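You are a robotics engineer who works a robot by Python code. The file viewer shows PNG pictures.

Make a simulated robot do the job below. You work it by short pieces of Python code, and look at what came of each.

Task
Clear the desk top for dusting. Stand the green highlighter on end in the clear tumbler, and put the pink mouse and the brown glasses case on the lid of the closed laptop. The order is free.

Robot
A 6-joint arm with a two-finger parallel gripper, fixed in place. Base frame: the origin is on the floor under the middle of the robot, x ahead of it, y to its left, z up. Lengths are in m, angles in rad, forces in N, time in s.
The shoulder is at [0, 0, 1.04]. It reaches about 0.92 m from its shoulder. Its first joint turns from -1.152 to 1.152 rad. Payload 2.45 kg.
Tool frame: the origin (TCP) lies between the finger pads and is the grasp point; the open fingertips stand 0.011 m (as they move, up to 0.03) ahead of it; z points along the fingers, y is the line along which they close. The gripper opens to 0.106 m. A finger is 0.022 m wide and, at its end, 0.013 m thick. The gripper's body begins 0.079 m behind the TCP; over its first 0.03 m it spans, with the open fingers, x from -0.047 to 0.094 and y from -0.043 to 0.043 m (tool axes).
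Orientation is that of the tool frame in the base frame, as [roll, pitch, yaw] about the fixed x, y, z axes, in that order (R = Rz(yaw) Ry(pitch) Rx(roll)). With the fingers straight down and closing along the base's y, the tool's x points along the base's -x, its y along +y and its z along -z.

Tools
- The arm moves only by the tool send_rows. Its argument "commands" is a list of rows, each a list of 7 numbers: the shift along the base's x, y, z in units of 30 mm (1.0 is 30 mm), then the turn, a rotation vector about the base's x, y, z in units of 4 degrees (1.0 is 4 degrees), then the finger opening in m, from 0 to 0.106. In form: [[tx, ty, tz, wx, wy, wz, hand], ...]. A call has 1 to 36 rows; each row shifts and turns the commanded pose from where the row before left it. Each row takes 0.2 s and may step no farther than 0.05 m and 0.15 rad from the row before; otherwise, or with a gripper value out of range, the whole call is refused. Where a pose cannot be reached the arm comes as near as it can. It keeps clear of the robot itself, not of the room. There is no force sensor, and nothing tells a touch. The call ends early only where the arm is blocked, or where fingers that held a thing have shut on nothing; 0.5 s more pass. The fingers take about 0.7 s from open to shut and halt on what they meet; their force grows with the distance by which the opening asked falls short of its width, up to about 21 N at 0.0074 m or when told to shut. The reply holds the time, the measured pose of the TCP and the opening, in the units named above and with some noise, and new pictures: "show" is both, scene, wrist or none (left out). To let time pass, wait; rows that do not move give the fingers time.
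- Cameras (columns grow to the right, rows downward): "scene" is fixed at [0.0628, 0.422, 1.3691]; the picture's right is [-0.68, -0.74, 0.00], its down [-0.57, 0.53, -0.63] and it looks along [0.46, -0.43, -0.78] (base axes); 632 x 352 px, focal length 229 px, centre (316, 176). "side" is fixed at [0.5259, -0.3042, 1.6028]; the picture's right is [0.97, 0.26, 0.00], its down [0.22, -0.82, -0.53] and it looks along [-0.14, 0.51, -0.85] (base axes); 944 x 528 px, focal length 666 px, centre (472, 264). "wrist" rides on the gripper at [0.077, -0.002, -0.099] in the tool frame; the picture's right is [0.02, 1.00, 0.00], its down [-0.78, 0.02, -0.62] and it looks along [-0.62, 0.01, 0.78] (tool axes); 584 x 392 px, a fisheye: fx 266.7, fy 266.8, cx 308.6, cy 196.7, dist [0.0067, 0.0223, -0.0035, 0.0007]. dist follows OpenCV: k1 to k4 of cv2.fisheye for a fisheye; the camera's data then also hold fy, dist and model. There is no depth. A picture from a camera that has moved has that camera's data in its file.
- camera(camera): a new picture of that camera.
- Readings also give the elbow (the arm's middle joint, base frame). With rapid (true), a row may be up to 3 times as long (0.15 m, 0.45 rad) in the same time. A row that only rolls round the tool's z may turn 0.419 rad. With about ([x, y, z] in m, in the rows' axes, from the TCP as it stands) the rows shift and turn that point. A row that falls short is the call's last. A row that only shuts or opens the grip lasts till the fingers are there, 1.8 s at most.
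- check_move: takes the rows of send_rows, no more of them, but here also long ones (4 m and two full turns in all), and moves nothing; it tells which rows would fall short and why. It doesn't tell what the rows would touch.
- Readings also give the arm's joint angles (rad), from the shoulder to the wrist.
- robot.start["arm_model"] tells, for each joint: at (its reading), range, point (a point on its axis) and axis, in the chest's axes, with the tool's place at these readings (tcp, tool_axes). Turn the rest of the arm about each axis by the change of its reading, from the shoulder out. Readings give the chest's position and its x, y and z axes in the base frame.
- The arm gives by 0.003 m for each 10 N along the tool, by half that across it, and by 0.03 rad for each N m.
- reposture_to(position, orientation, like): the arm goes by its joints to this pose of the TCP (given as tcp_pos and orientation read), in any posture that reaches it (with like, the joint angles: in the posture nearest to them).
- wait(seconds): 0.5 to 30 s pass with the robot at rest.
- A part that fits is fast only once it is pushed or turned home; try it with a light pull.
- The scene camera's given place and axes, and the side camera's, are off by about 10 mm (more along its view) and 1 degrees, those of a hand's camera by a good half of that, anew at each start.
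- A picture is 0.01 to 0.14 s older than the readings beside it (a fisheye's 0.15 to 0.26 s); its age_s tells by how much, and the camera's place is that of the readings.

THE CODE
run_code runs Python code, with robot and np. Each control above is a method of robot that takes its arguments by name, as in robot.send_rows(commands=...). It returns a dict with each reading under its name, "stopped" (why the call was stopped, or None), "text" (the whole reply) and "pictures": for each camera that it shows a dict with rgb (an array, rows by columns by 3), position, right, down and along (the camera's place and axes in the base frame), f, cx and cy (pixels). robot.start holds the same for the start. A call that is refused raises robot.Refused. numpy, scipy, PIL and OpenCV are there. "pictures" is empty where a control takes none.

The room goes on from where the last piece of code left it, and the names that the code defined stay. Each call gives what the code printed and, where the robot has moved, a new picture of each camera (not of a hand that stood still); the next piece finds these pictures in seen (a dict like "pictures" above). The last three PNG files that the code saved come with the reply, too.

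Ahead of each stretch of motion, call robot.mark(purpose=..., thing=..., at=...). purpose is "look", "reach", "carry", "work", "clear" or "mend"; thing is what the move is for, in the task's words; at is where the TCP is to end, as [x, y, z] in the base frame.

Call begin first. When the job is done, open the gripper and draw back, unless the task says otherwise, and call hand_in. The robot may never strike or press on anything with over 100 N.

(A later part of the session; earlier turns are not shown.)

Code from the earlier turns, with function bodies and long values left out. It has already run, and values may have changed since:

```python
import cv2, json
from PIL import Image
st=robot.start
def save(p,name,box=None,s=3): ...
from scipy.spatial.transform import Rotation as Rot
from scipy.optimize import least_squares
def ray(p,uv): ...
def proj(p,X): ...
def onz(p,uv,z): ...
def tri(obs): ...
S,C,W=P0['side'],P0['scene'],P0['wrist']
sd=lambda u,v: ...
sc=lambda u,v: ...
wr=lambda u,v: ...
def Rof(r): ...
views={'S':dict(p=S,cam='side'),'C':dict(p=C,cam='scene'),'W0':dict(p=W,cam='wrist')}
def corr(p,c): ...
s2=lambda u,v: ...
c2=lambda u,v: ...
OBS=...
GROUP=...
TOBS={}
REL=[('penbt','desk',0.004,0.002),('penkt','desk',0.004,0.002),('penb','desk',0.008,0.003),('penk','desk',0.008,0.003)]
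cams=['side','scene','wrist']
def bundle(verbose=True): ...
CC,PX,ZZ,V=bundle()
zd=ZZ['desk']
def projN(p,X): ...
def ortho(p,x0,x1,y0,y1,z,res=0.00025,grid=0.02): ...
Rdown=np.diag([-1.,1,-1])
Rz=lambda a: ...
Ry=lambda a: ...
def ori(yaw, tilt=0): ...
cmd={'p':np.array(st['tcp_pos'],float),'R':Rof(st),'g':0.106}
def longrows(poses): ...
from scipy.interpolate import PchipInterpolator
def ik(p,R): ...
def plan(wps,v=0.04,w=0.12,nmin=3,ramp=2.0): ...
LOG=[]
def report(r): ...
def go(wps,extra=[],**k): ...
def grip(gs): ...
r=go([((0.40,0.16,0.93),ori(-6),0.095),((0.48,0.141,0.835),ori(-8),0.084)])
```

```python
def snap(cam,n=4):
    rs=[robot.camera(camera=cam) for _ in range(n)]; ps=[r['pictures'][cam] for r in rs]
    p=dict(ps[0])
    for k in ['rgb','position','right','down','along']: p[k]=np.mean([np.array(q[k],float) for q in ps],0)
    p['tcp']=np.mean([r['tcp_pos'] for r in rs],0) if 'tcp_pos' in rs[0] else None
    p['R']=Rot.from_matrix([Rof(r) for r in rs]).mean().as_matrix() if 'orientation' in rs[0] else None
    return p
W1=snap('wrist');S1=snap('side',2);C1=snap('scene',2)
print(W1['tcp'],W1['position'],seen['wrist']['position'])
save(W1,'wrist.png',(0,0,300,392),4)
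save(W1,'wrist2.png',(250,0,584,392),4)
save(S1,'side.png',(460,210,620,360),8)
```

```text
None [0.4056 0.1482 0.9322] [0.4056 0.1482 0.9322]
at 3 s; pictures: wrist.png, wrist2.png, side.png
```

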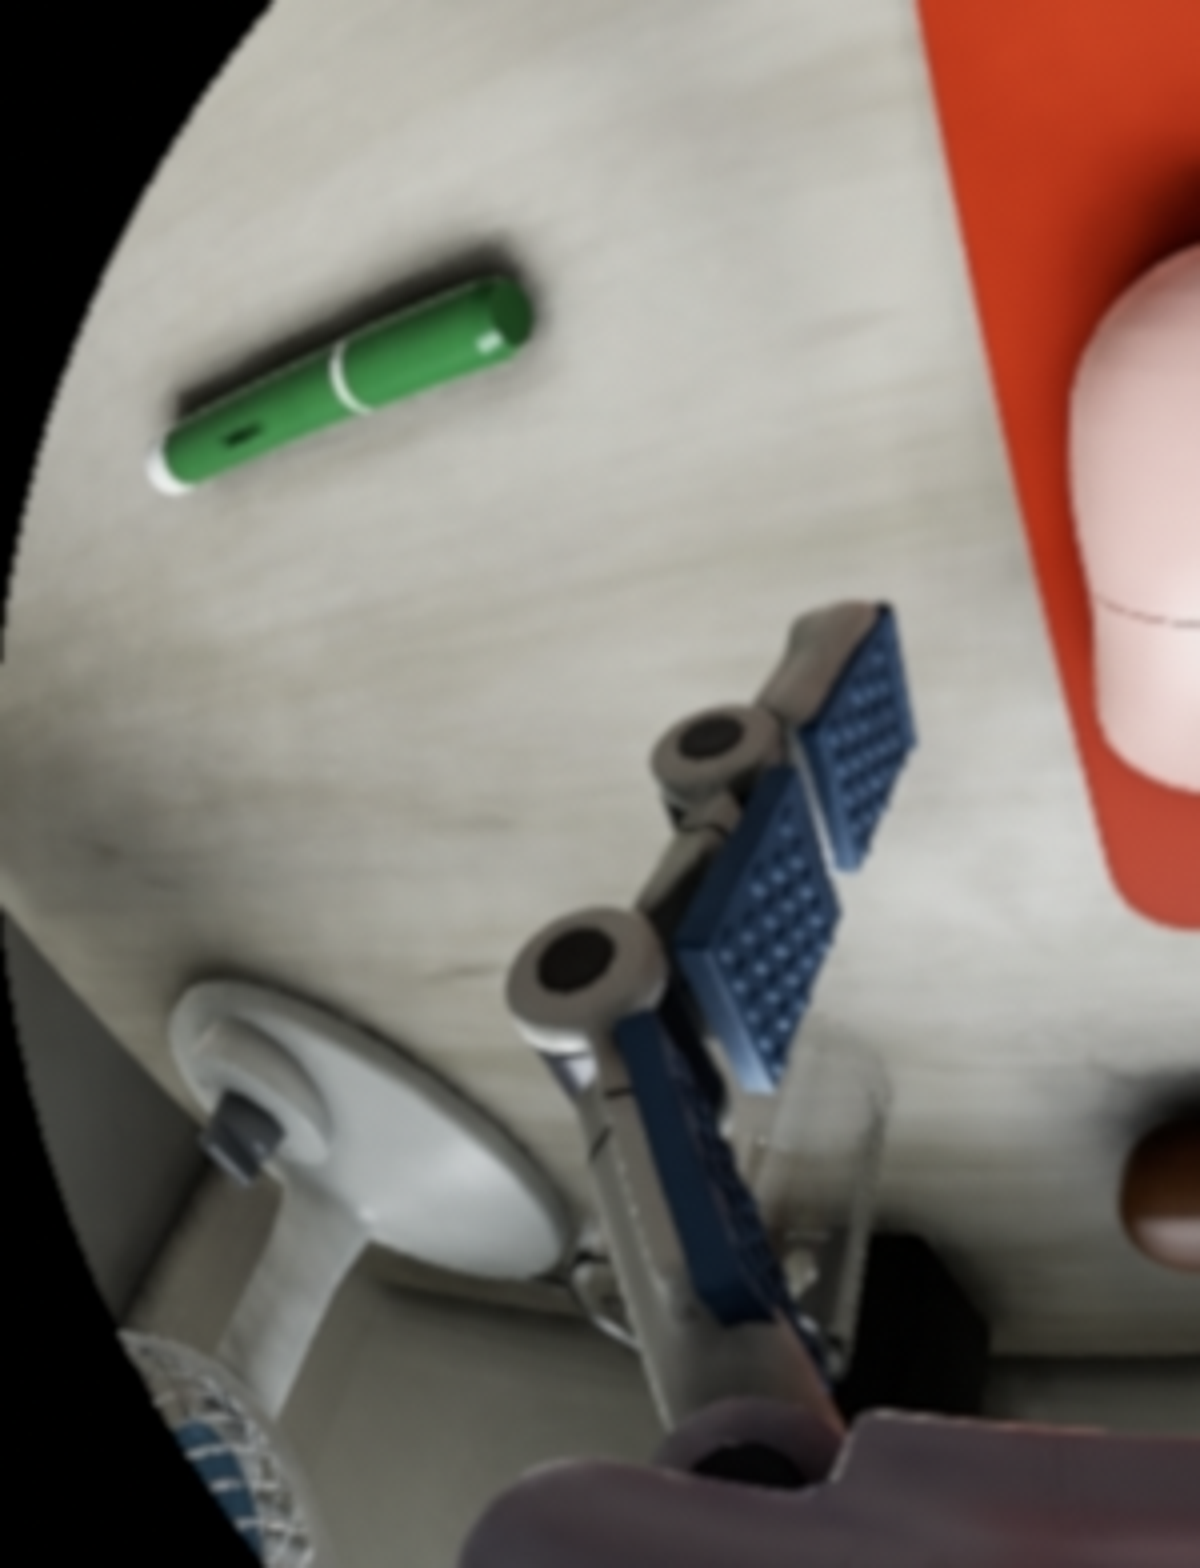

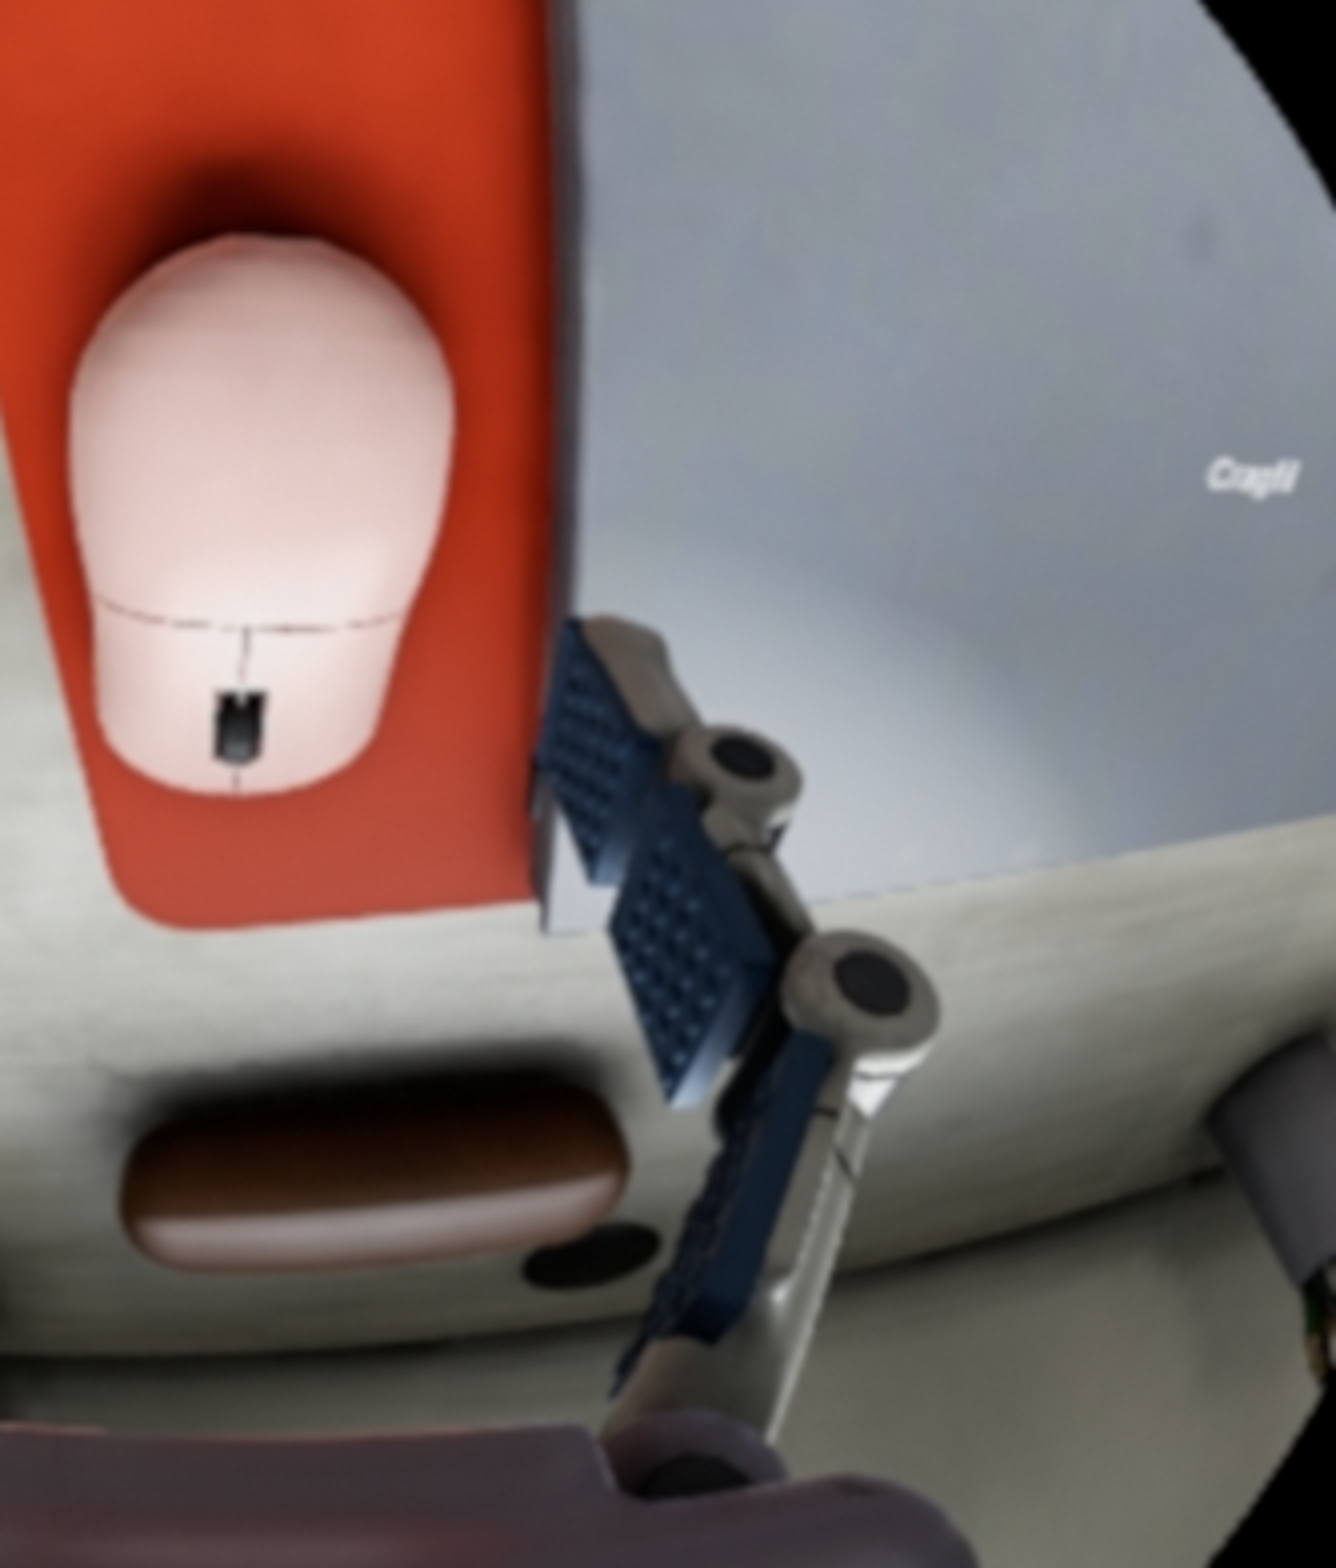

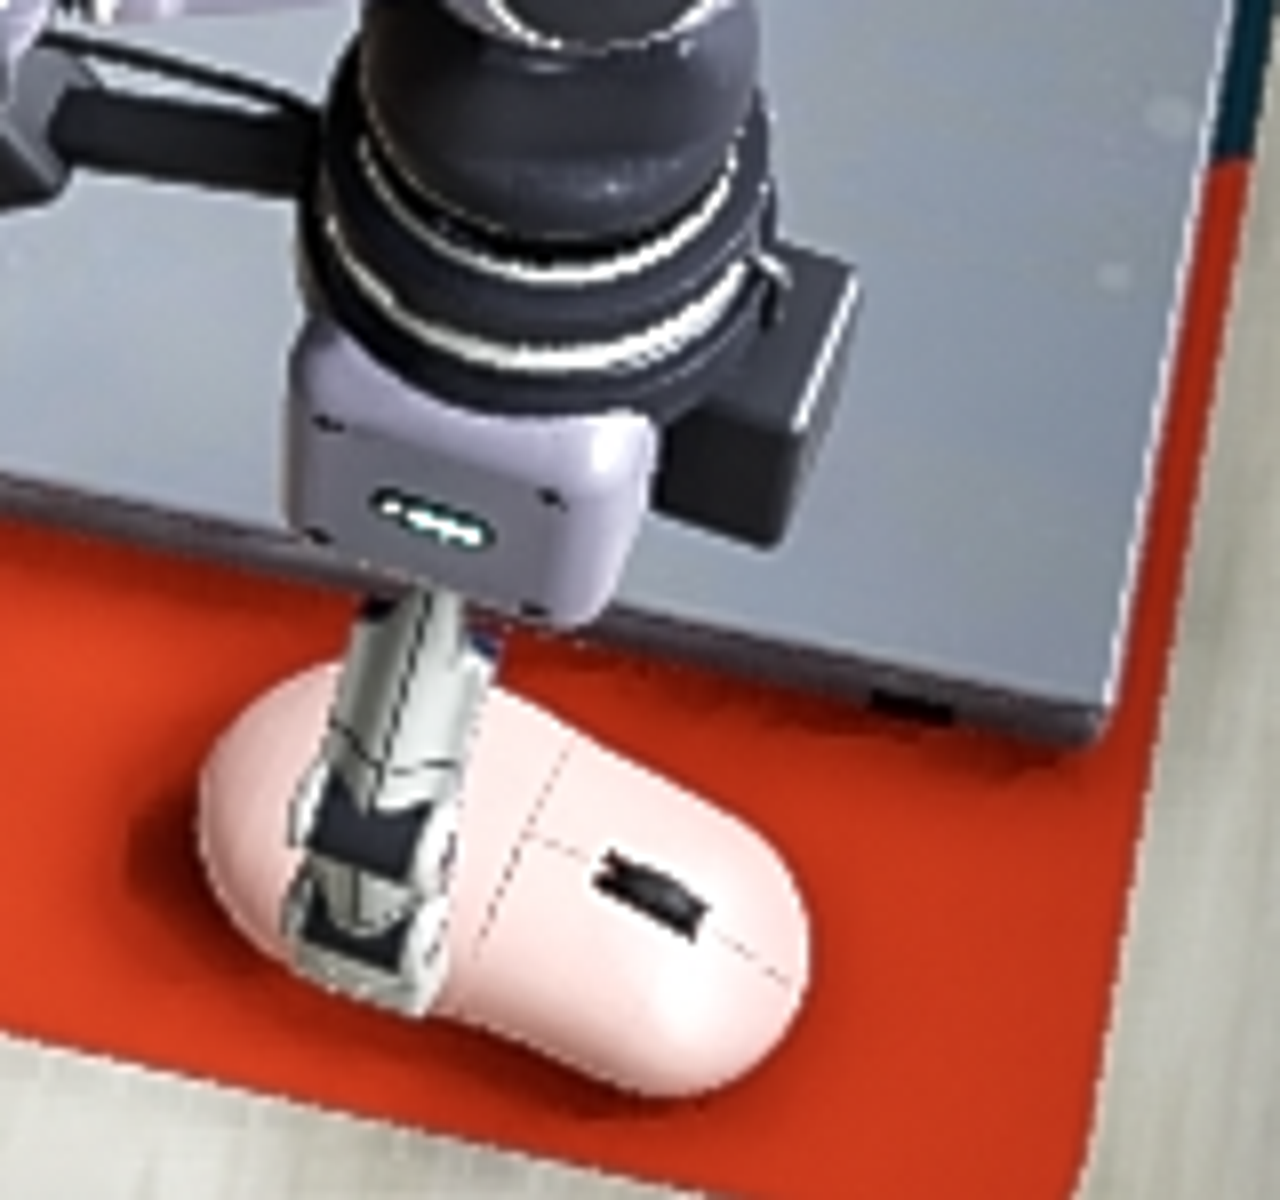

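```python
views['W1']=dict(p=W1,cam='wrist'); r1=LOG[-1]
wa=lambda u,v:(u/4,v/4); wb=lambda u,v:(250+u/4,v/4); s8=lambda u,v:(460+u/8,210+v/8); s5=lambda u,v:(200+u/5,v/5)
OBS['logo']['W1']=wb(1255,477); OBS['lap+-']['W1']=wb(547,934); OBS['grommet']['W1']=wb(592,1255); OBS['wheel']['W1']=wb(239,733)
OBS['seam']={'S':s8(527,835),'W1':wb(247,628)}
OBS['spot']={'S':s2(308,723),'W1':wb(1198,238)}; GROUP['lid'].append('spot')
OBS['hltxt']={'S':sd(192,778),'W1':wa(243,435)}
t0,R0=np.array(st['tcp_pos']),Rof(st); t1,R1=np.array(r1['tcp_pos']),Rof(r1)
for n,a,b in [('s1',(380,241),(327,424)),('s2',(531,266),(550,496)),('s3',(415,360),(318,537)),('s4',(561,386),(533,610)),('lg',(472,316),(433,517))]:
    TOBS[n]=[('S',t0,R0,s5(*a)),('S',t1,R1,s8(*b))]
# wrist camera in the tool frame
WT=dict(W); WT['position']=np.mean([R0.T@(W['position']-t0),R1.T@(W1['position']-t1)],0)
for k in ['right','down','along']: WT[k]=(R0.T@W[k]+R1.T@W1[k])/2
print({k:WT[k] for k in ['position','right','down','along']})
PADS=[(0.1059,[wr(492,407),wr(514,492),wr(1047,420),wr(1018,500)]),(0.0845,[wa(888,603),wa(917,742),wb(568,619),wb(535,762)])]
PAIRS=[(wa(707,738),wb(743,757)),(wa(576,959),wb(872,983)),(wr(366,497),wr(1165,513)),(wr(268,649),wr(1257,665)),(wa(868,1412),wb(590,1428))]
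def bundle(verbose=True):
    names=list(OBS); gs=list(GROUP); tn=list(TOBS)
    X0=np.array([tri([(views[v]['p'],uv) for v,uv in OBS[n].items()])[0] for n in names])
    parts=[np.zeros(18),X0.ravel(),[np.mean([X0[names.index(n),2] for n in GROUP[g]]) for g in gs],np.zeros(3*len(tn)),[0.015]*len(PADS),[0.01,0.06,-0.02]*len(PAIRS)]
    idx=np.cumsum([len(a) for a in parts])[:-1]
    def un(x):
        a=np.split(x,idx); return a[0].reshape(3,6),a[1].reshape(-1,3),a[2],a[3].reshape(-1,3),a[4],a[5].reshape(-1,3)
    def res(x):
        c,X,Z,T,pz,pp=un(x); r=[]
        for i in range(3):
            k=0.55 if i==2 else 1
            r+=list(c[i]/(k*np.array([.007,.007,.012,.012,.012,.012])))
        V={v:corr(d['p'],c[cams.index(d['cam'])]) for v,d in views.items()}; wt=corr(WT,c[2])
        for i,n in enumerate(names):
            for v,uv in OBS[n].items(): r+=list((proj(V[v],X[i])-uv)/(0.7 if v[0]=='W' else 0.5))
        for j,g in enumerate(gs):
            for n in GROUP[g]: r.append((X[names.index(n),2]-Z[j])/0.0007)
        for n,g,dz,s in REL: r.append((X[names.index(n),2]-Z[gs.index(g)]-dz)/s)
        for j,n in enumerate(tn):
            for v,t,R,uv in TOBS[n]: r+=list((proj(V[v],t+R@T[j])-uv)/1.0)
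            r+=list(T[j]/1.0)
        r.append(T[:4,0].mean()/0.001)
        for (w,uvs),z in zip(PADS,pz):
            for uv,(a,b) in zip(uvs,[(1,-1),(-1,-1),(1,1),(-1,1)]): r+=list((proj(wt,[0.011*a,b*w/2,z])-uv)/1.5)
        r.append((pz[0]-0.011)/0.001)
        for (a,b),q in zip(PAIRS,pp):
            r+=list((proj(wt,q*[1,-1,1])-a)/1.0)+list((proj(wt,q)-b)/1.0); r.append((q[0]-0.015)/0.01)
        return np.array(r)
    s=least_squares(res,np.concatenate(parts),loss='soft_l1',f_scale=2,x_scale=0.01,max_nfev=30)
    c,X,Z,T,pz,pp=un(s.x); sig=np.sqrt(np.diag(np.linalg.pinv(s.jac.T@s.jac))); sc_,sX,sZ,sT,_,_=un(sig)
    V={v:corr(d['p'],c[cams.index(d['cam'])]) for v,d in views.items()}; wt=corr(WT,c[2])
    print('cost',s.cost); print(c); print(dict(zip(gs,Z.round(4).tolist())),sZ,'tips',[w for w,_ in PADS],pz); print(pp)
    for (w,uvs),z in zip(PADS,pz): print([np.round(proj(wt,[0.011*a,b*w/2,z])-uv,1).tolist() for uv,(a,b) in zip(uvs,[(1,-1),(-1,-1),(1,1),(-1,1)])])
    if verbose:
        for i,n in enumerate(names): print(n,X[i],sX[i],{v:tuple(np.round(proj(V[v],X[i])-uv,1).tolist()) for v,uv in OBS[n].items()})
        for j,n in enumerate(tn): print('T',n,T[j],sT[j],[np.round(proj(V[v],t+R@T[j])-uv,1).tolist() for v,t,R,uv in TOBS[n]])
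    return dict(zip(cams,c)),dict(zip(names,X)),dict(zip(gs,Z)),V
CC,PX,ZZ,V=bundle()
Image.fromarray(np.hstack([ortho(V['W1'],0.41,0.57,0.08,0.22,ZZ['desk']+0.018),ortho(V['S'],0.41,0.57,0.08,0.22,ZZ['desk']+0.018)])).save('o.png')
```

```text
{'position': array([ 0.0764, -0.0032, -0.0989]), 'right': array([0.0216, 0.9998, 0.001 ]), 'down': array([-0.7837,  0.0175, -0.6208]), 'along': array([-0.6207,  0.0127,  0.7839])}
cost 32.64933800471474
[[ 0.0029  0.0078  0.0193  0.015   0.009   0.0086]
 [-0.0042  0.0063  0.0042 -0.0007 -0.0067 -0.0007]
 [ 0.0025 -0.0024  0.0069 -0.0091 -0.0013 -0.0006]]
{'lid': 0.7614, 'desk': 0.7411, 'note': 0.751} [0.0016 0.0021 0.0023] tips [0.1059, 0.0845] [0.0109 0.021 ]
[[ 0.0137  0.0533 -0.0107]
 [ 0.0097  0.0575 -0.0382]
 [ 0.0138  0.0634 -0.0206]
 [ 0.0103  0.068  -0.0491]
 [ 0.0118  0.0212 -0.0739]]
[[-0.2, -0.7], [0.2, 1.1], [-0.7, -1.7], [0.2, 1.5]]
[[0.9, 0.5], [0.1, 1.1], [0.2, -0.2], [0.5, -1.1]]
lap-- [0.3693 0.2019 0.761 ] [0.001  0.0009 0.0017] {'S': (-0.2, -0.4), 'C': (0.1, 0.4), 'W0': (-0.3, 1.2)}
lap+- [0.5892 0.2017 0.7617] [0.0012 0.0008 0.0017] {'S': (0.1, -0.3), 'C': (-1.4, -0.7), 'W0': (-0.3, -0.0), 'W1': (-0.3, -0.8)}
lap-+ [0.3679 0.5264 0.7612] [0.0013 0.0017 0.0018] {'S': (-0.3, -0.2), 'C': (0.1, 0.2), 'W0': (-0.1, 1.1)}
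lap++ [0.5893 0.5268 0.7613] [0.0016 0.0019 0.0018] {'S': (-0.2, -0.2), 'C': (-0.2, -0.3)}
grommet [0.812  0.2494 0.7413] [0.0024 0.0013 0.0021] {'S': (0.2, -0.3), 'C': (0.3, 0.2), 'W0': (-0.1, -0.6), 'W1': (-0.0, -0.2)}
logo [0.4785 0.3649 0.7618] [0.0009 0.0013 0.0016] {'S': (0.4, -0.1), 'C': (-0.1, 0.1), 'W0': (-0.2, -0.4), 'W1': (0.0, -0.4)}
wheel [0.5175 0.1389 0.7735] [0.0009 0.0005 0.0017] {'S': (-0.1, -0.1), 'C': (0.1, 0.0), 'W0': (0.0, 0.5), 'W1': (0.1, -0.1)}
deskc [ 0.3151 -0.4381  0.7411] [0.0022 0.005  0.0022] {'C': (0.1, 0.1), 'W0': (0.1, 0.1)}
note1 [0.601  0.6497 0.751 ] [0.0019 0.0026 0.0024] {'S': (-0.0, -0.3), 'C': (0.1, -0.1)}
note2 [0.6745 0.6694 0.7511] [0.0022 0.0027 0.0024] {'S': (-0.1, -0.1), 'C': (-0.1, -0.1)}
note3 [0.6555 0.7427 0.7511] [0.0023 0.0031 0.0024] {'S': (0.0, -0.2), 'C': (0.1, 0.0)}
note4 [0.5834 0.7226 0.7511] [0.002  0.0029 0.0024] {'S': (-0.0, -0.2), 'C': (0.1, -0.0)}
penb [0.4635 0.6296 0.7471] [0.0017 0.0025 0.0025] {'S': (0.3, -0.6), 'C': (0.7, 0.2)}
penk [0.4645 0.6701 0.7475] [0.0017 0.0026 0.0025] {'S': (0.1, -0.5), 'C': (0.3, 0.0)}
penbt [0.382  0.6377 0.7448] [0.0015 0.0023 0.0023] {'S': (-0.3, -0.1), 'C': (-0.3, -0.1), 'W0': (-0.1, 0.1)}
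penkt [0.3826 0.6703 0.7442] [0.0016 0.0025 0.0024] {'S': (-0.0, -0.4), 'C': (0.1, -0.2), 'W0': (0.0, -0.1)}
pad [0.572  0.8033 0.7484] [0.0022 0.0035 0.0028] {'S': (-0.3, -0.0), 'C': (-0.2, 0.1), 'W0': (-0.8, 0.7)}
seam [0.4947 0.1428 0.7767] [0.0009 0.0005 0.0018] {'S': (-0.1, -0.2), 'W1': (0.1, 0.1)}
spot [0.4297 0.3291 0.7614] [0.0008 0.0016 0.0018] {'S': (0.3, 0.7), 'W1': (0.8, -0.3)}
hltxt [ 0.4232 -0.065   0.7555] [0.0007 0.0012 0.0017] {'S': (0.0, -0.4), 'W1': (0.2, 0.1)}
T s1 [ 0.0158 -0.0347 -0.1107] [0.0016 0.003  0.0048] [[0.2, 0.2], [-0.1, -0.1]]
T s2 [-0.0176 -0.0341 -0.1105] [0.0015 0.0031 0.0048] [[0.2, 0.2], [-0.1, -0.1]]
T s3 [ 0.0163 -0.0341 -0.0783] [0.0016 0.0032 0.005 ] [[0.4, 0.1], [-0.2, -0.0]]
T s4 [-0.0173 -0.0337 -0.078 ] [0.0015 0.0032 0.005 ] [[0.3, 0.1], [-0.2, -0.1]]
T lg [-0.0004 -0.0335 -0.0934] [0.0017 0.0033 0.0051] [[0.4, 0.1], [-0.4, -0.1]]
at 3 s; pictures: o.png
```

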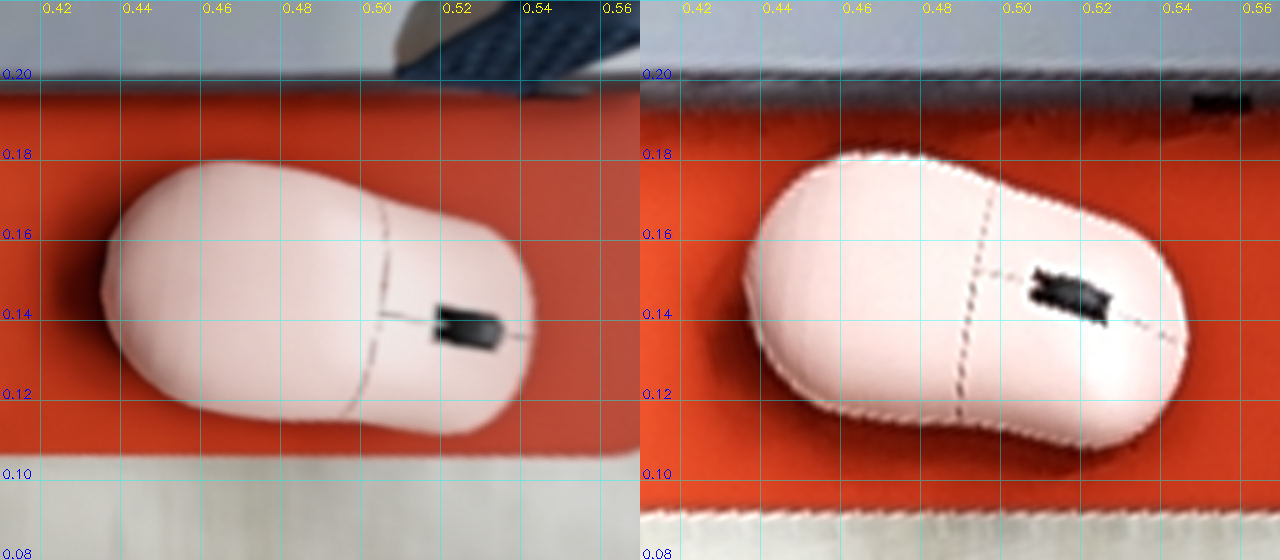

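```python
robot.mark(purpose='reach',thing='pink mouse',at=[0.4865,0.1432,0.778])
r=go([((0.486,0.143,0.81),ori(-8.5),0.076),((0.4865,0.1432,0.778),ori(-8.5),0.076)],v=0.02,extra=[0.04,0.04])
```

```text
7 rows
t 4.8 tcp [0.4856, 0.1432, 0.7766] cmd [0.4865 0.1432 0.778 ] rot err [0.0047 0.0003 0.0038] w 0.0624 stopped None [-0.284, 0.881, 0.0, 2.527, 0.003, 1.571, 0.429]
at 5 s; pictures: scene, wrist, side
```

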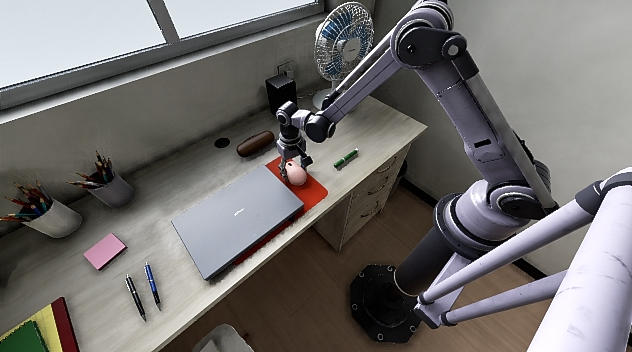

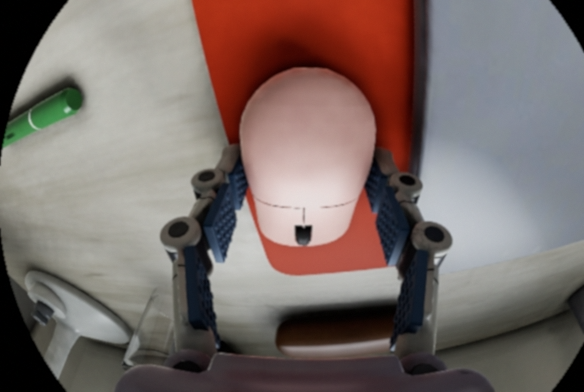

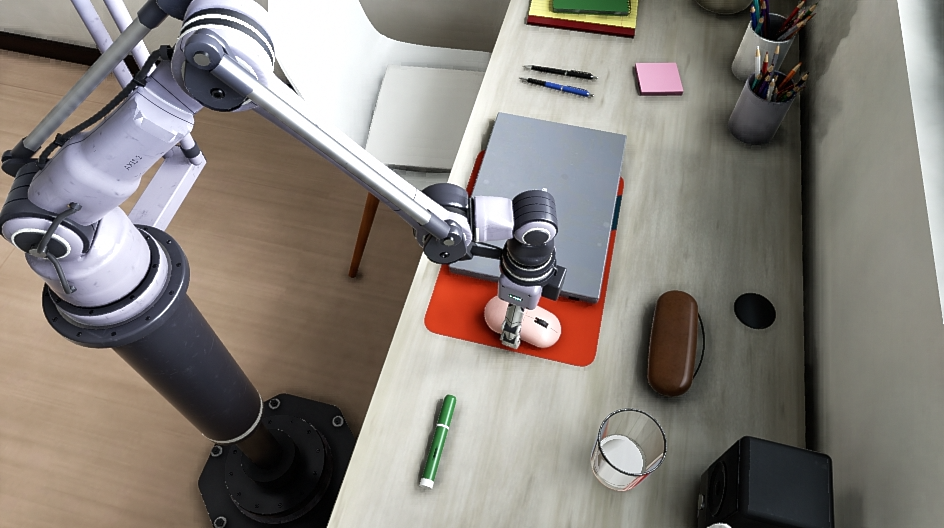

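```python
W2=seen['wrist']
robot.mark(purpose='carry',thing='pink mouse',at=[0.47,0.455,0.7965])
R=ori(-8.5)
r=go([((0.4865,0.146,0.815),R,0.04,0.022),((0.484,0.20,0.848),R,0.04),((0.473,0.40,0.848),R,0.04),((0.47,0.453,0.822),R,0.04,0.03),((0.47,0.455,0.7965),R,0.04,0.012)],v=0.04)
```

```text
15 rows
t 8.2 tcp [0.4697, 0.4539, 0.7985] cmd [0.47   0.455  0.7965] rot err [0.0027 0.0006 0.0038] w 0.0624 stopped None [-0.768, 1.216, 0.0, 2.014, 0.002, 1.569, 0.915]
at 8 s; pictures: scene, wrist, side
```

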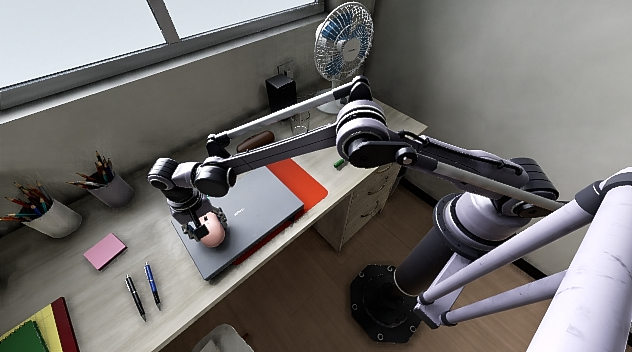

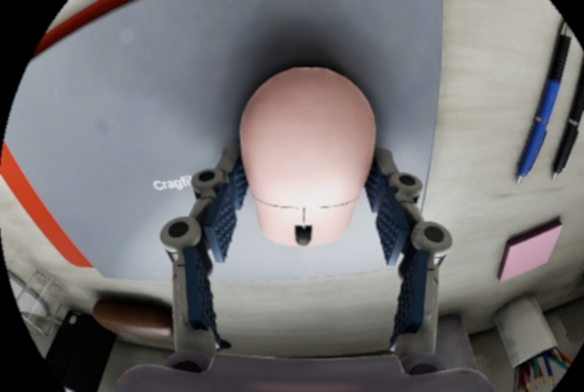

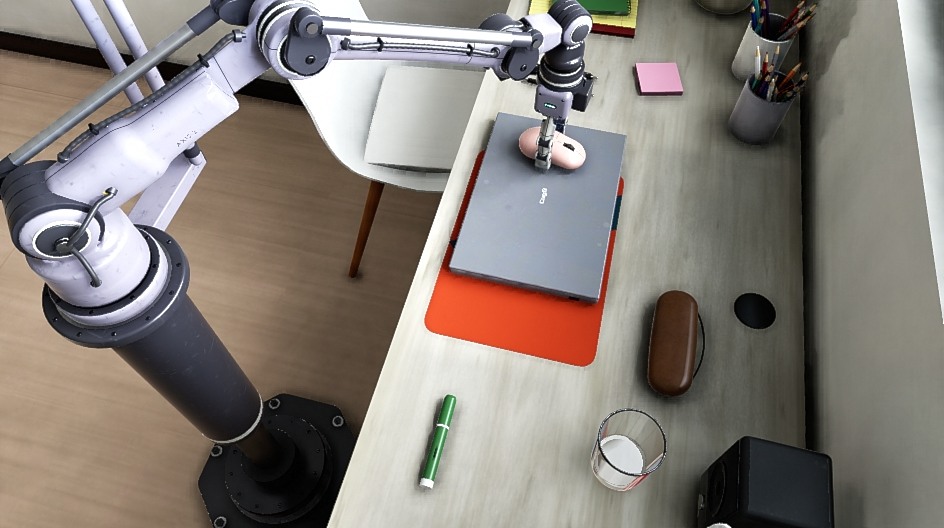

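```python
W3=snap('wrist'); r3=LOG[-1]; S3=seen['side']
print(W3['position'],seen['wrist']['position'],np.array(r3['tcp_pos'])+Rof(r3)@WT['position'])
print(W2['position'],np.array(LOG[-2]['tcp_pos'])+Rof(LOG[-2])@WT['position'])
save(W3,'wrist.png',(0,0,300,392),4)
save(W3,'wrist2.png',(250,0,584,392),4)
save(S3,'side.png',(490,60,650,210),8)
```

```text
[0.3929 0.4637 0.898 ] [0.3929 0.4637 0.898 ] [0.3937 0.4615 0.8975]
[0.4099 0.1513 0.8764] [0.4096 0.1506 0.8755]
at 8 s; pictures: wrist.png, wrist2.png, side.png
```

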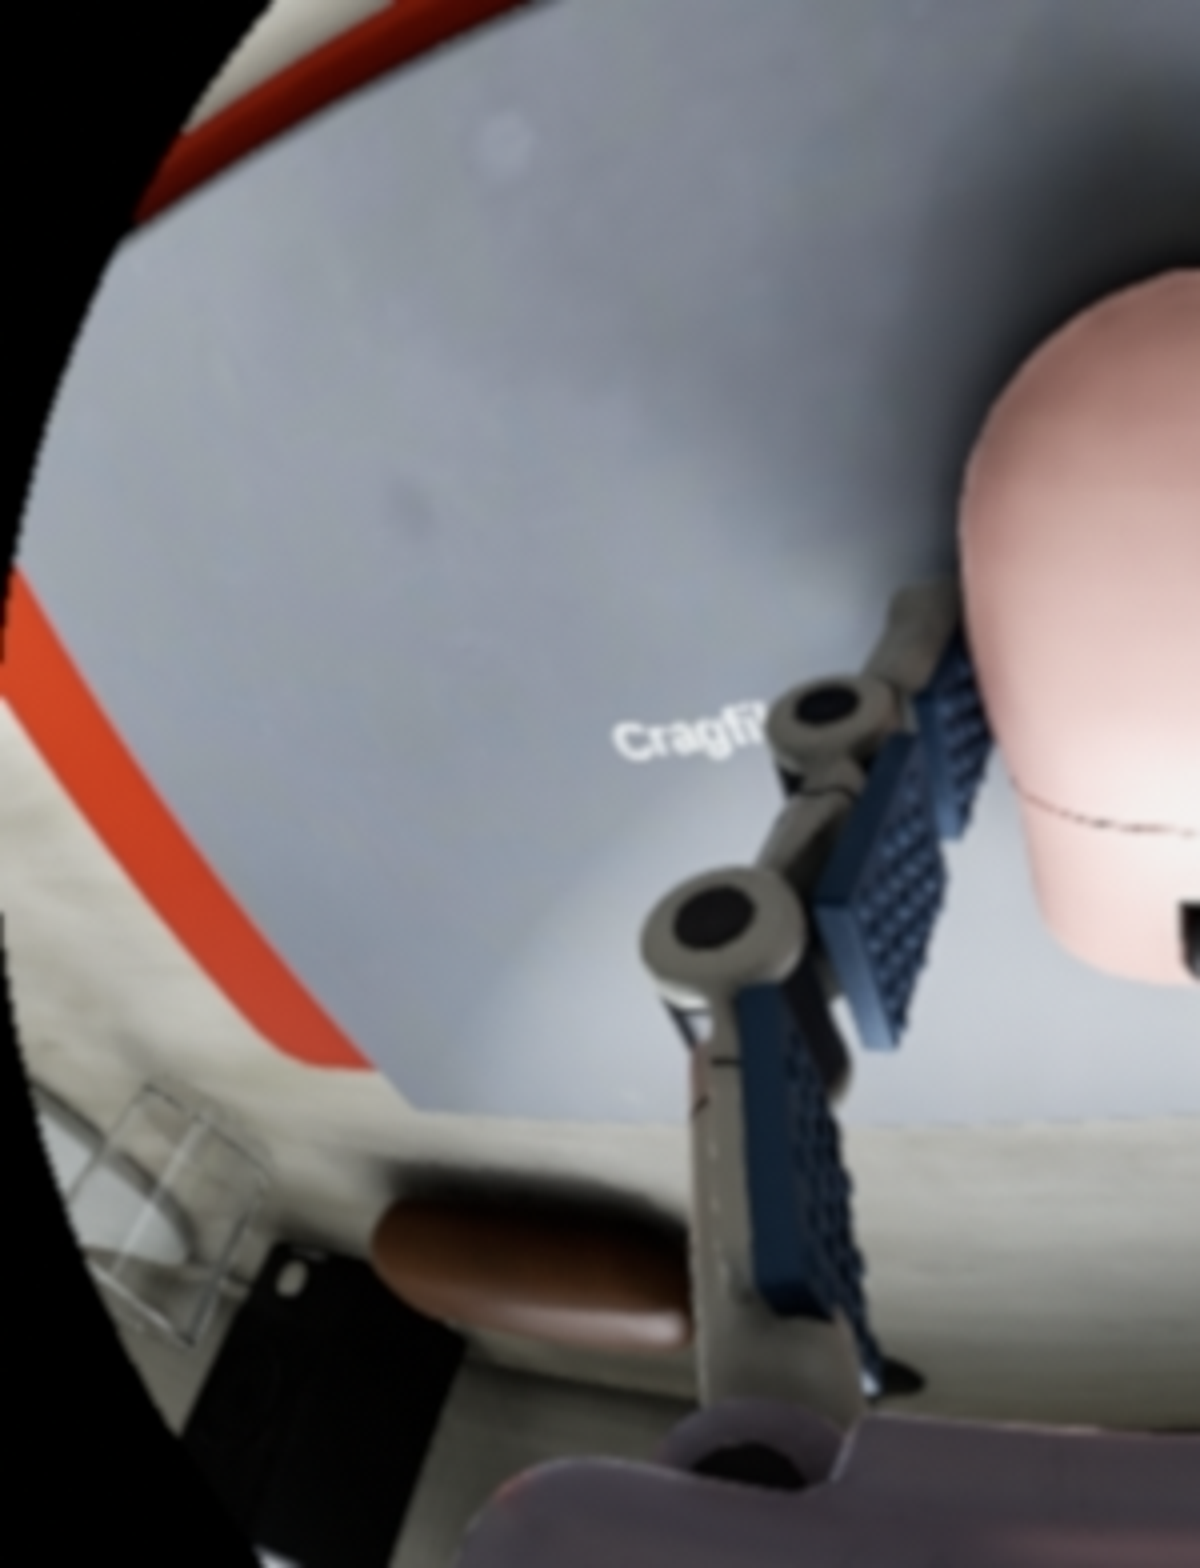

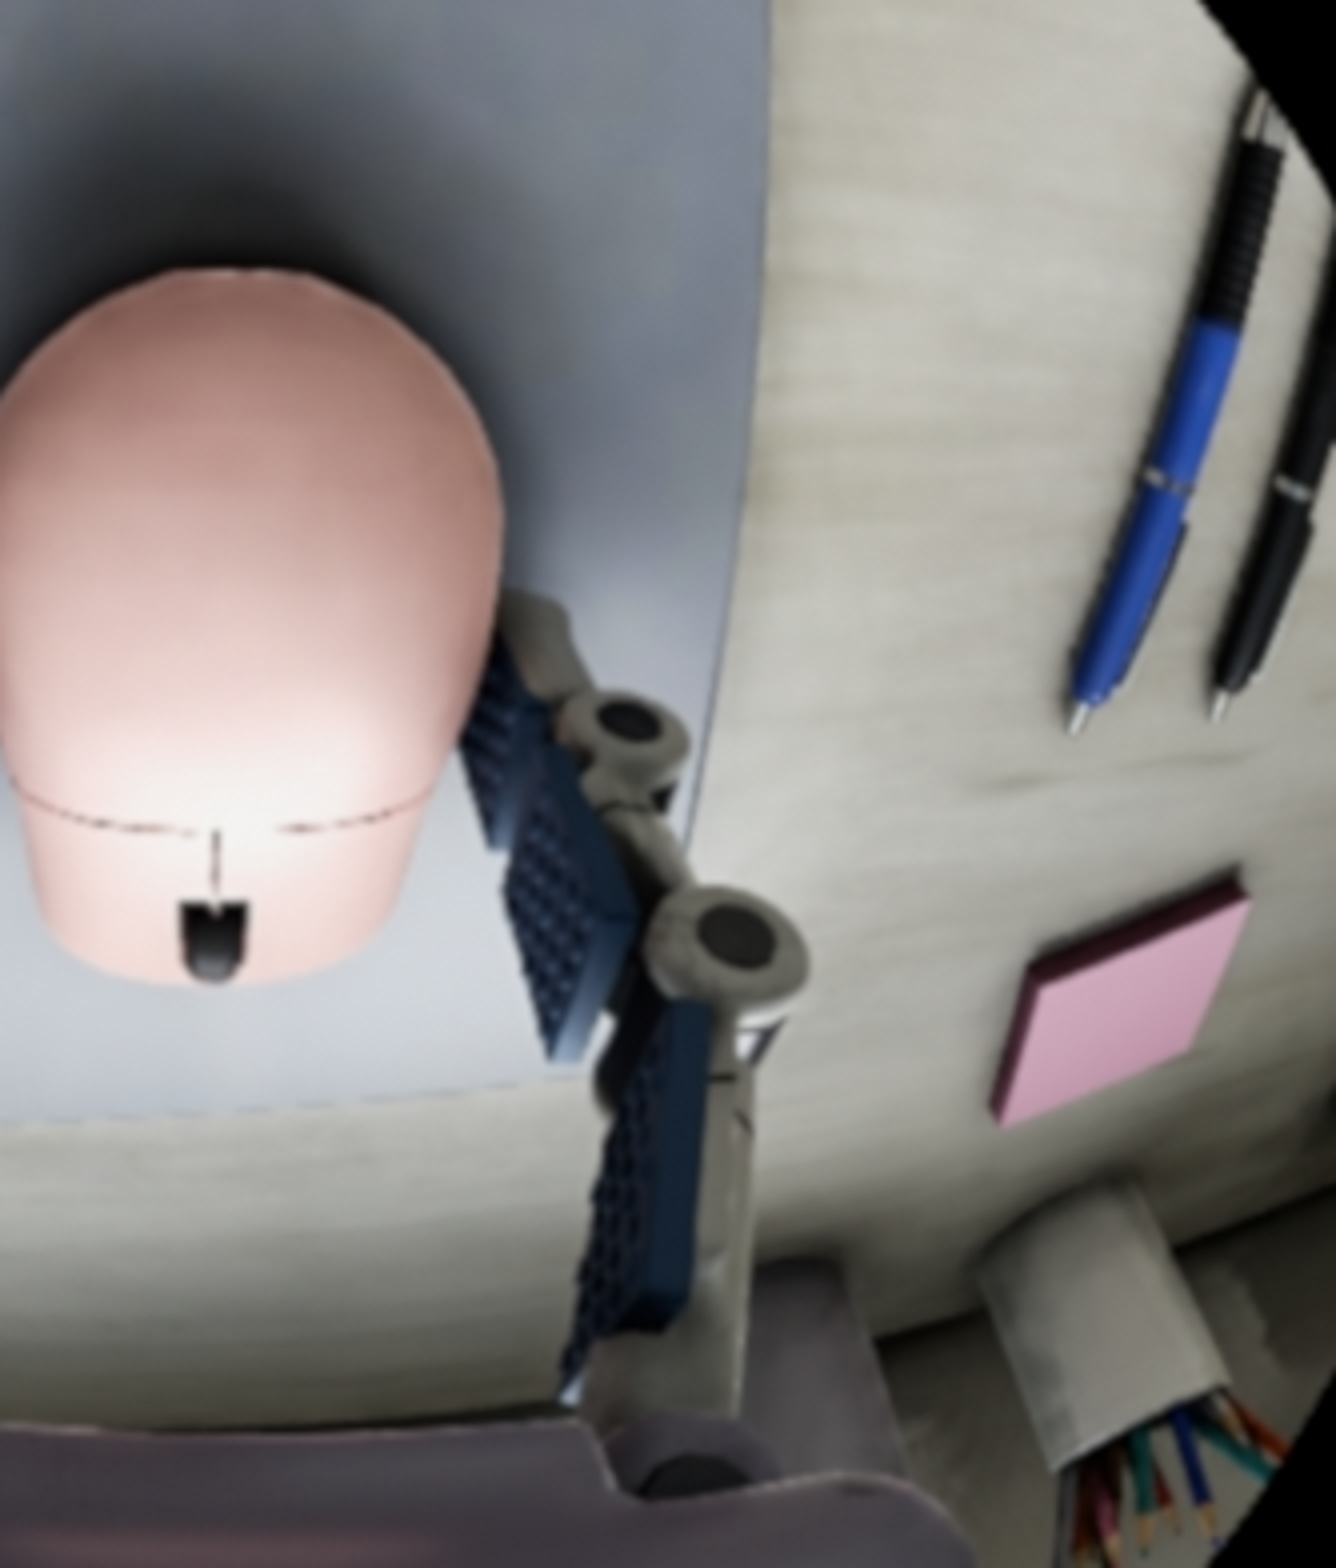

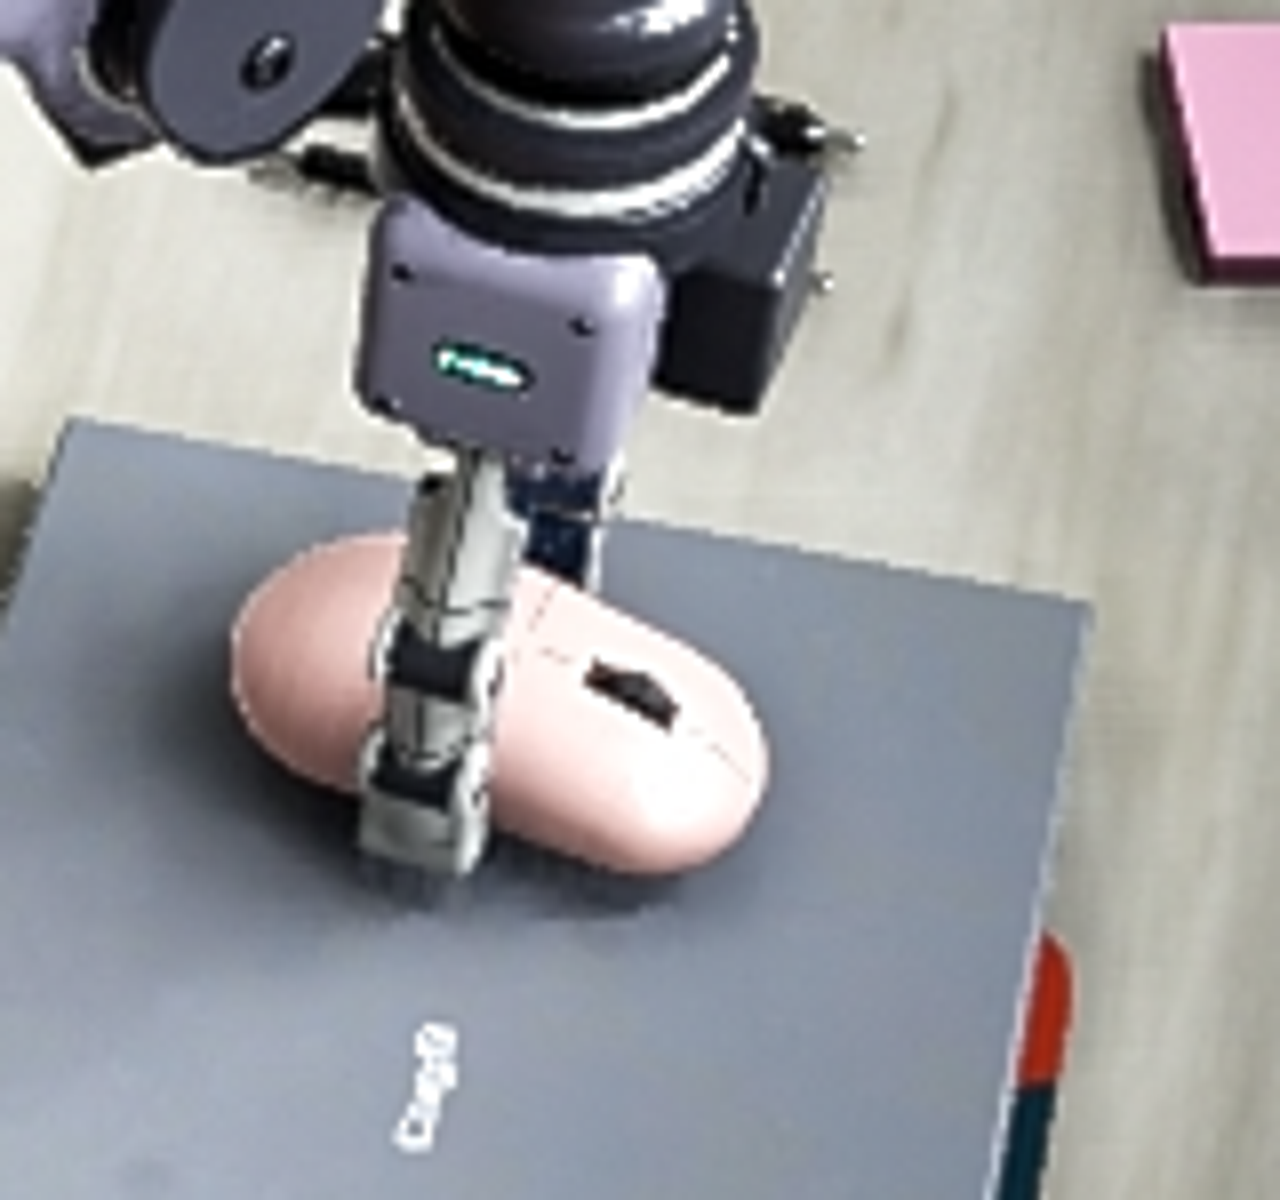

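```python
views['W3']=dict(p=W3,cam='wrist')
for n,uv in {'spot':wa(411,511),'lap+-':wa(416,1109),'note1':wb(1039,987),'note2':wb(1004,1127),'note3':wb(1187,1051),'note4':wb(1251,899),'penb':wb(1167,482),'penk':wb(1293,489)}.items(): OBS[n]['W3']=uv
OBS['spot2']={'S':s2(232,636),'W3':wa(505,146)}; GROUP['lid'].append('spot2')
OBS['C']={'S':(490+413/8,60+1136/8),'W1':wb(1221,474),'W3':wa(632,742)}; GROUP['lid'].append('C')
OBS['penbe']={'S':s2(608,334),'C':c2(732,561),'W3':wb(1074,733)}
OBS['penke']={'S':s2(623,272),'C':c2(635,621),'W3':wb(1215,718)}
REL+=[('penbe','desk',0.005,0.0015),('penke','desk',0.005,0.0015)]
t3,R3=np.array(r3['tcp_pos']),Rof(r3)
for n,a in [('s1',(402,272)),('s2',(582,325)),('s3',(384,406)),('s4',(563,456)),('lg',(482,366))]: TOBS[n].append(('S',t3,R3,(490+a[0]/8,60+a[1]/8)))
PAIRS+=[(wa(827,705),wb(628,721)),(wa(715,917),wb(738,938))]
CC,PX,ZZ,V=bundle()
print('wheel now',tri([(V['S'],(490+633/8,60+692/8)),(V['W3'],wb(213,950))]))
```

```text
cost 38.184865732994126
[[ 0.0017 -0.004   0.0034  0.0035  0.0086  0.0067]
 [ 0.0004  0.0079  0.0001  0.001  -0.0126 -0.0036]
 [ 0.0023 -0.0019  0.0063 -0.0057  0.0007 -0.0025]]
{'lid': 0.761, 'desk': 0.738, 'note': 0.7485} [0.0013 0.0017 0.0016] tips [0.1059, 0.0845] [0.0108 0.0209]
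[[ 0.0118  0.0551 -0.0085]
 [ 0.0146  0.0532 -0.0428]
 [ 0.0135  0.064  -0.0206]
 [ 0.013   0.0652 -0.0514]
 [ 0.0261  0.0163 -0.0787]
 [ 0.0132  0.0422 -0.0045]
 [ 0.0157  0.0413 -0.0381]]
[[0.1, -0.9], [0.3, 1.0], [-1.3, -1.4], [-0.3, 1.8]]
[[1.2, 0.5], [0.2, 1.0], [-0.2, 0.1], [0.1, -0.8]]
lap-- [0.3675 0.2021 0.7608] [0.0009 0.0009 0.0014] {'S': (0.0, -0.3), 'C': (0.3, 0.5), 'W0': (-0.6, 0.7)}
lap+- [0.5903 0.2025 0.7611] [0.0008 0.0006 0.0014] {'S': (-0.3, -0.1), 'C': (-1.3, -0.8), 'W0': (-0.5, 0.6), 'W1': (-0.3, -0.2), 'W3': (0.4, -0.3)}
lap-+ [0.3658 0.5282 0.7607] [0.001  0.0011 0.0015] {'S': (-0.3, -0.0), 'C': (0.1, -0.1), 'W0': (0.3, 0.9)}
lap++ [0.5899 0.5301 0.7608] [0.0011 0.0012 0.0015] {'S': (-0.3, -0.1), 'C': (-0.3, -0.6)}
grommet [0.8183 0.2524 0.7382] [0.0016 0.001  0.0017] {'S': (-0.0, 0.2), 'C': (0.0, 0.3), 'W0': (0.3, 0.1), 'W1': (0.1, 0.1)}
logo [0.4778 0.3665 0.7614] [0.0008 0.0009 0.0014] {'S': (0.3, 0.2), 'C': (-0.1, 0.0), 'W0': (0.1, -0.1), 'W1': (-0.0, -0.4)}
wheel [0.518  0.1392 0.7725] [0.0008 0.0005 0.0016] {'S': (-0.0, 0.2), 'C': (0.2, 0.1), 'W0': (-0.2, 0.7), 'W1': (0.3, -0.1)}
deskc [ 0.3178 -0.4438  0.738 ] [0.002  0.0044 0.0018] {'C': (0.2, 0.2), 'W0': (0.0, 0.3)}
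note1 [0.6021 0.6548 0.7485] [0.0012 0.0013 0.0016] {'S': (0.1, -0.0), 'C': (0.1, -0.3), 'W3': (0.2, -0.3)}
note2 [0.6761 0.6763 0.7484] [0.0014 0.0015 0.0016] {'S': (-0.2, -0.3), 'C': (-0.4, 0.0), 'W3': (-1.1, -0.1)}
note3 [0.6569 0.7492 0.7486] [0.0014 0.0017 0.0016] {'S': (0.1, -0.3), 'C': (0.1, -0.2), 'W3': (-0.2, -0.5)}
note4 [0.5837 0.7287 0.7484] [0.0012 0.0016 0.0016] {'S': (-0.0, -0.3), 'C': (0.0, -0.1), 'W3': (-0.2, -0.1)}
penb [0.4624 0.6338 0.7436] [0.0009 0.0017 0.0019] {'S': (0.2, 0.0), 'C': (0.9, 0.3), 'W3': (0.4, 0.2)}
penk [0.4632 0.6753 0.7432] [0.0009 0.0017 0.0019] {'S': (-0.0, 0.2), 'C': (0.5, 0.3), 'W3': (0.4, 0.4)}
penbt [0.3802 0.6413 0.7424] [0.001  0.0015 0.0019] {'S': (-0.1, 0.2), 'C': (-0.3, -0.3), 'W0': (0.2, -0.4)}
penkt [0.3807 0.6743 0.7415] [0.0011 0.0016 0.002 ] {'S': (0.1, -0.2), 'C': (0.0, -0.3), 'W0': (0.3, -0.7)}
pad [0.5724 0.811  0.7442] [0.0014 0.0022 0.0023] {'S': (-0.1, 0.0), 'C': (-0.0, 0.1), 'W0': (-0.4, 0.3)}
seam [0.4947 0.1429 0.7763] [0.0008 0.0005 0.0017] {'S': (-0.1, 0.0), 'W1': (0.1, 0.0)}
spot [0.4286 0.3304 0.761 ] [0.0006 0.0006 0.0013] {'S': (0.4, 0.9), 'W1': (0.8, -0.5), 'W3': (0.1, 0.1)}
hltxt [ 0.4227 -0.0684  0.7537] [0.0008 0.001  0.0016] {'S': (0.5, 0.1), 'W1': (-0.4, -0.6)}
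spot2 [0.3828 0.3721 0.7611] [0.0006 0.0006 0.0014] {'S': (0.1, 0.1), 'W3': (-0.0, -0.1)}
C [0.4776 0.3537 0.7615] [0.0006 0.0006 0.0013] {'S': (0.2, 0.0), 'W1': (-0.2, -0.3), 'W3': (0.1, -0.1)}
penbe [0.5208 0.63   0.7435] [0.0011 0.0014 0.0017] {'S': (-0.1, -0.2), 'C': (-0.2, 0.3), 'W3': (-0.6, 0.1)}
penke [0.5213 0.6774 0.7434] [0.0011 0.0016 0.0018] {'S': (-0.2, -0.1), 'C': (-0.0, 0.6), 'W3': (-0.5, 0.4)}
T s1 [ 0.0158 -0.0404 -0.1258] [0.0014 0.0027 0.0038] [[0.0, -0.4], [-0.6, -0.4], [0.3, 1.0]]
T s2 [-0.0178 -0.0401 -0.126 ] [0.0013 0.0027 0.0038] [[0.1, -0.4], [-0.6, -0.2], [0.2, 0.7]]
T s3 [ 0.0161 -0.0403 -0.0934] [0.0014 0.0028 0.0039] [[0.2, -0.3], [-0.8, -0.2], [0.4, 0.5]]
T s4 [-0.0179 -0.0405 -0.0941] [0.0013 0.0028 0.004 ] [[0.3, -0.5], [-0.6, -0.1], [-0.0, 0.6]]
T lg [-0.0012 -0.0405 -0.1099] [0.0015 0.0028 0.0039] [[0.3, -0.6], [-0.7, 0.0], [0.4, 0.8]]
wheel now (array([0.5007, 0.45  , 0.7943]), [array([ 0.1, -0.1]), array([-0.3, -0.4])])
at 8 s; pictures: none, as the robot has not moved
```

```python
zd=ZZ['desk']
Image.fromarray(np.hstack([ortho(V[v],0.65,0.77,0.06,0.27,zd+0.021,res=0.0003) for v in ['S','W1','C']])).save('o.png')
# extent in the x-z plane: tangents from the low wrist view
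for uv in [wb(375,1088),wb(375,1266)]:
    o,d=ray(V['W1'],uv); print(o+d*(0.703-o[0])/d[0],d)
for t in [8,10,12,14]:
    R=Ry(-t)@ori(89); print(t,ik((0.701,0.16,0.778),R),ik((0.69,0.16,0.84),R))
Rc=Ry(-11)@ori(89)
print(robot.check_move(commands=longrows([((0.47,0.45,0.86),ori(-8.5)),((0.69,0.16,0.845),Rc),((0.701,0.16,0.777),Rc),((0.68,0.17,0.85),Rc),((0.49,0.31,0.80),Rc)]))['text'])
```

```text
[0.703  0.1643 0.721 ] [ 0.8202  0.0392 -0.5707]
[0.703  0.159  0.7863] [ 0.9032  0.0268 -0.4283]
8 {'w': array([0.67 , 0.16 , 1.002]), 'q1': np.float64(-0.235), 'q2': np.float64(1.457), 'q4': np.float64(1.829), 'q5': np.float64(-0.033), 'q6': np.float64(1.435), 'd': np.float64(0.59)} {'w': array([0.659, 0.16 , 1.064]), 'q1': np.float64(-0.238), 'q2': np.float64(1.27), 'q4': np.float64(1.811), 'q5': np.float64(-0.033), 'q6': np.float64(1.435), 'd': np.float64(0.578)}
10 {'w': array([0.662, 0.16 , 1.001]), 'q1': np.float64(-0.237), 'q2': np.float64(1.404), 'q4': np.float64(1.893), 'q5': np.float64(-0.041), 'q6': np.float64(1.401), 'd': np.float64(0.582)} {'w': array([0.651, 0.16 , 1.063]), 'q1': np.float64(-0.241), 'q2': np.float64(1.23), 'q4': np.float64(1.859), 'q5': np.float64(-0.042), 'q6': np.float64(1.401), 'd': np.float64(0.571)}
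12 {'w': array([0.654, 0.16 , 0.999]), 'q1': np.float64(-0.24), 'q2': np.float64(1.363), 'q4': np.float64(1.945), 'q5': np.float64(-0.05), 'q6': np.float64(1.367), 'd': np.float64(0.575)} {'w': array([0.643, 0.16 , 1.061]), 'q1': np.float64(-0.244), 'q2': np.float64(1.195), 'q4': np.float64(1.901), 'q5': np.float64(-0.051), 'q6': np.float64(1.368), 'd': np.float64(0.563)}
14 {'w': array([0.646, 0.16 , 0.997]), 'q1': np.float64(-0.243), 'q2': np.float64(1.329), 'q4': np.float64(1.991), 'q5': np.float64(-0.06), 'q6': np.float64(1.334), 'd': np.float64(0.567)} {'w': array([0.635, 0.16 , 1.059]), 'q1': np.float64(-0.247), 'q2': np.float64(1.165), 'q4': np.float64(1.94), 'q5': np.float64(-0.061), 'q6': np.float64(1.334), 'd': np.float64(0.555)}
every row is in reach
at 8 s; pictures: scene, wrist, side, o.png
```

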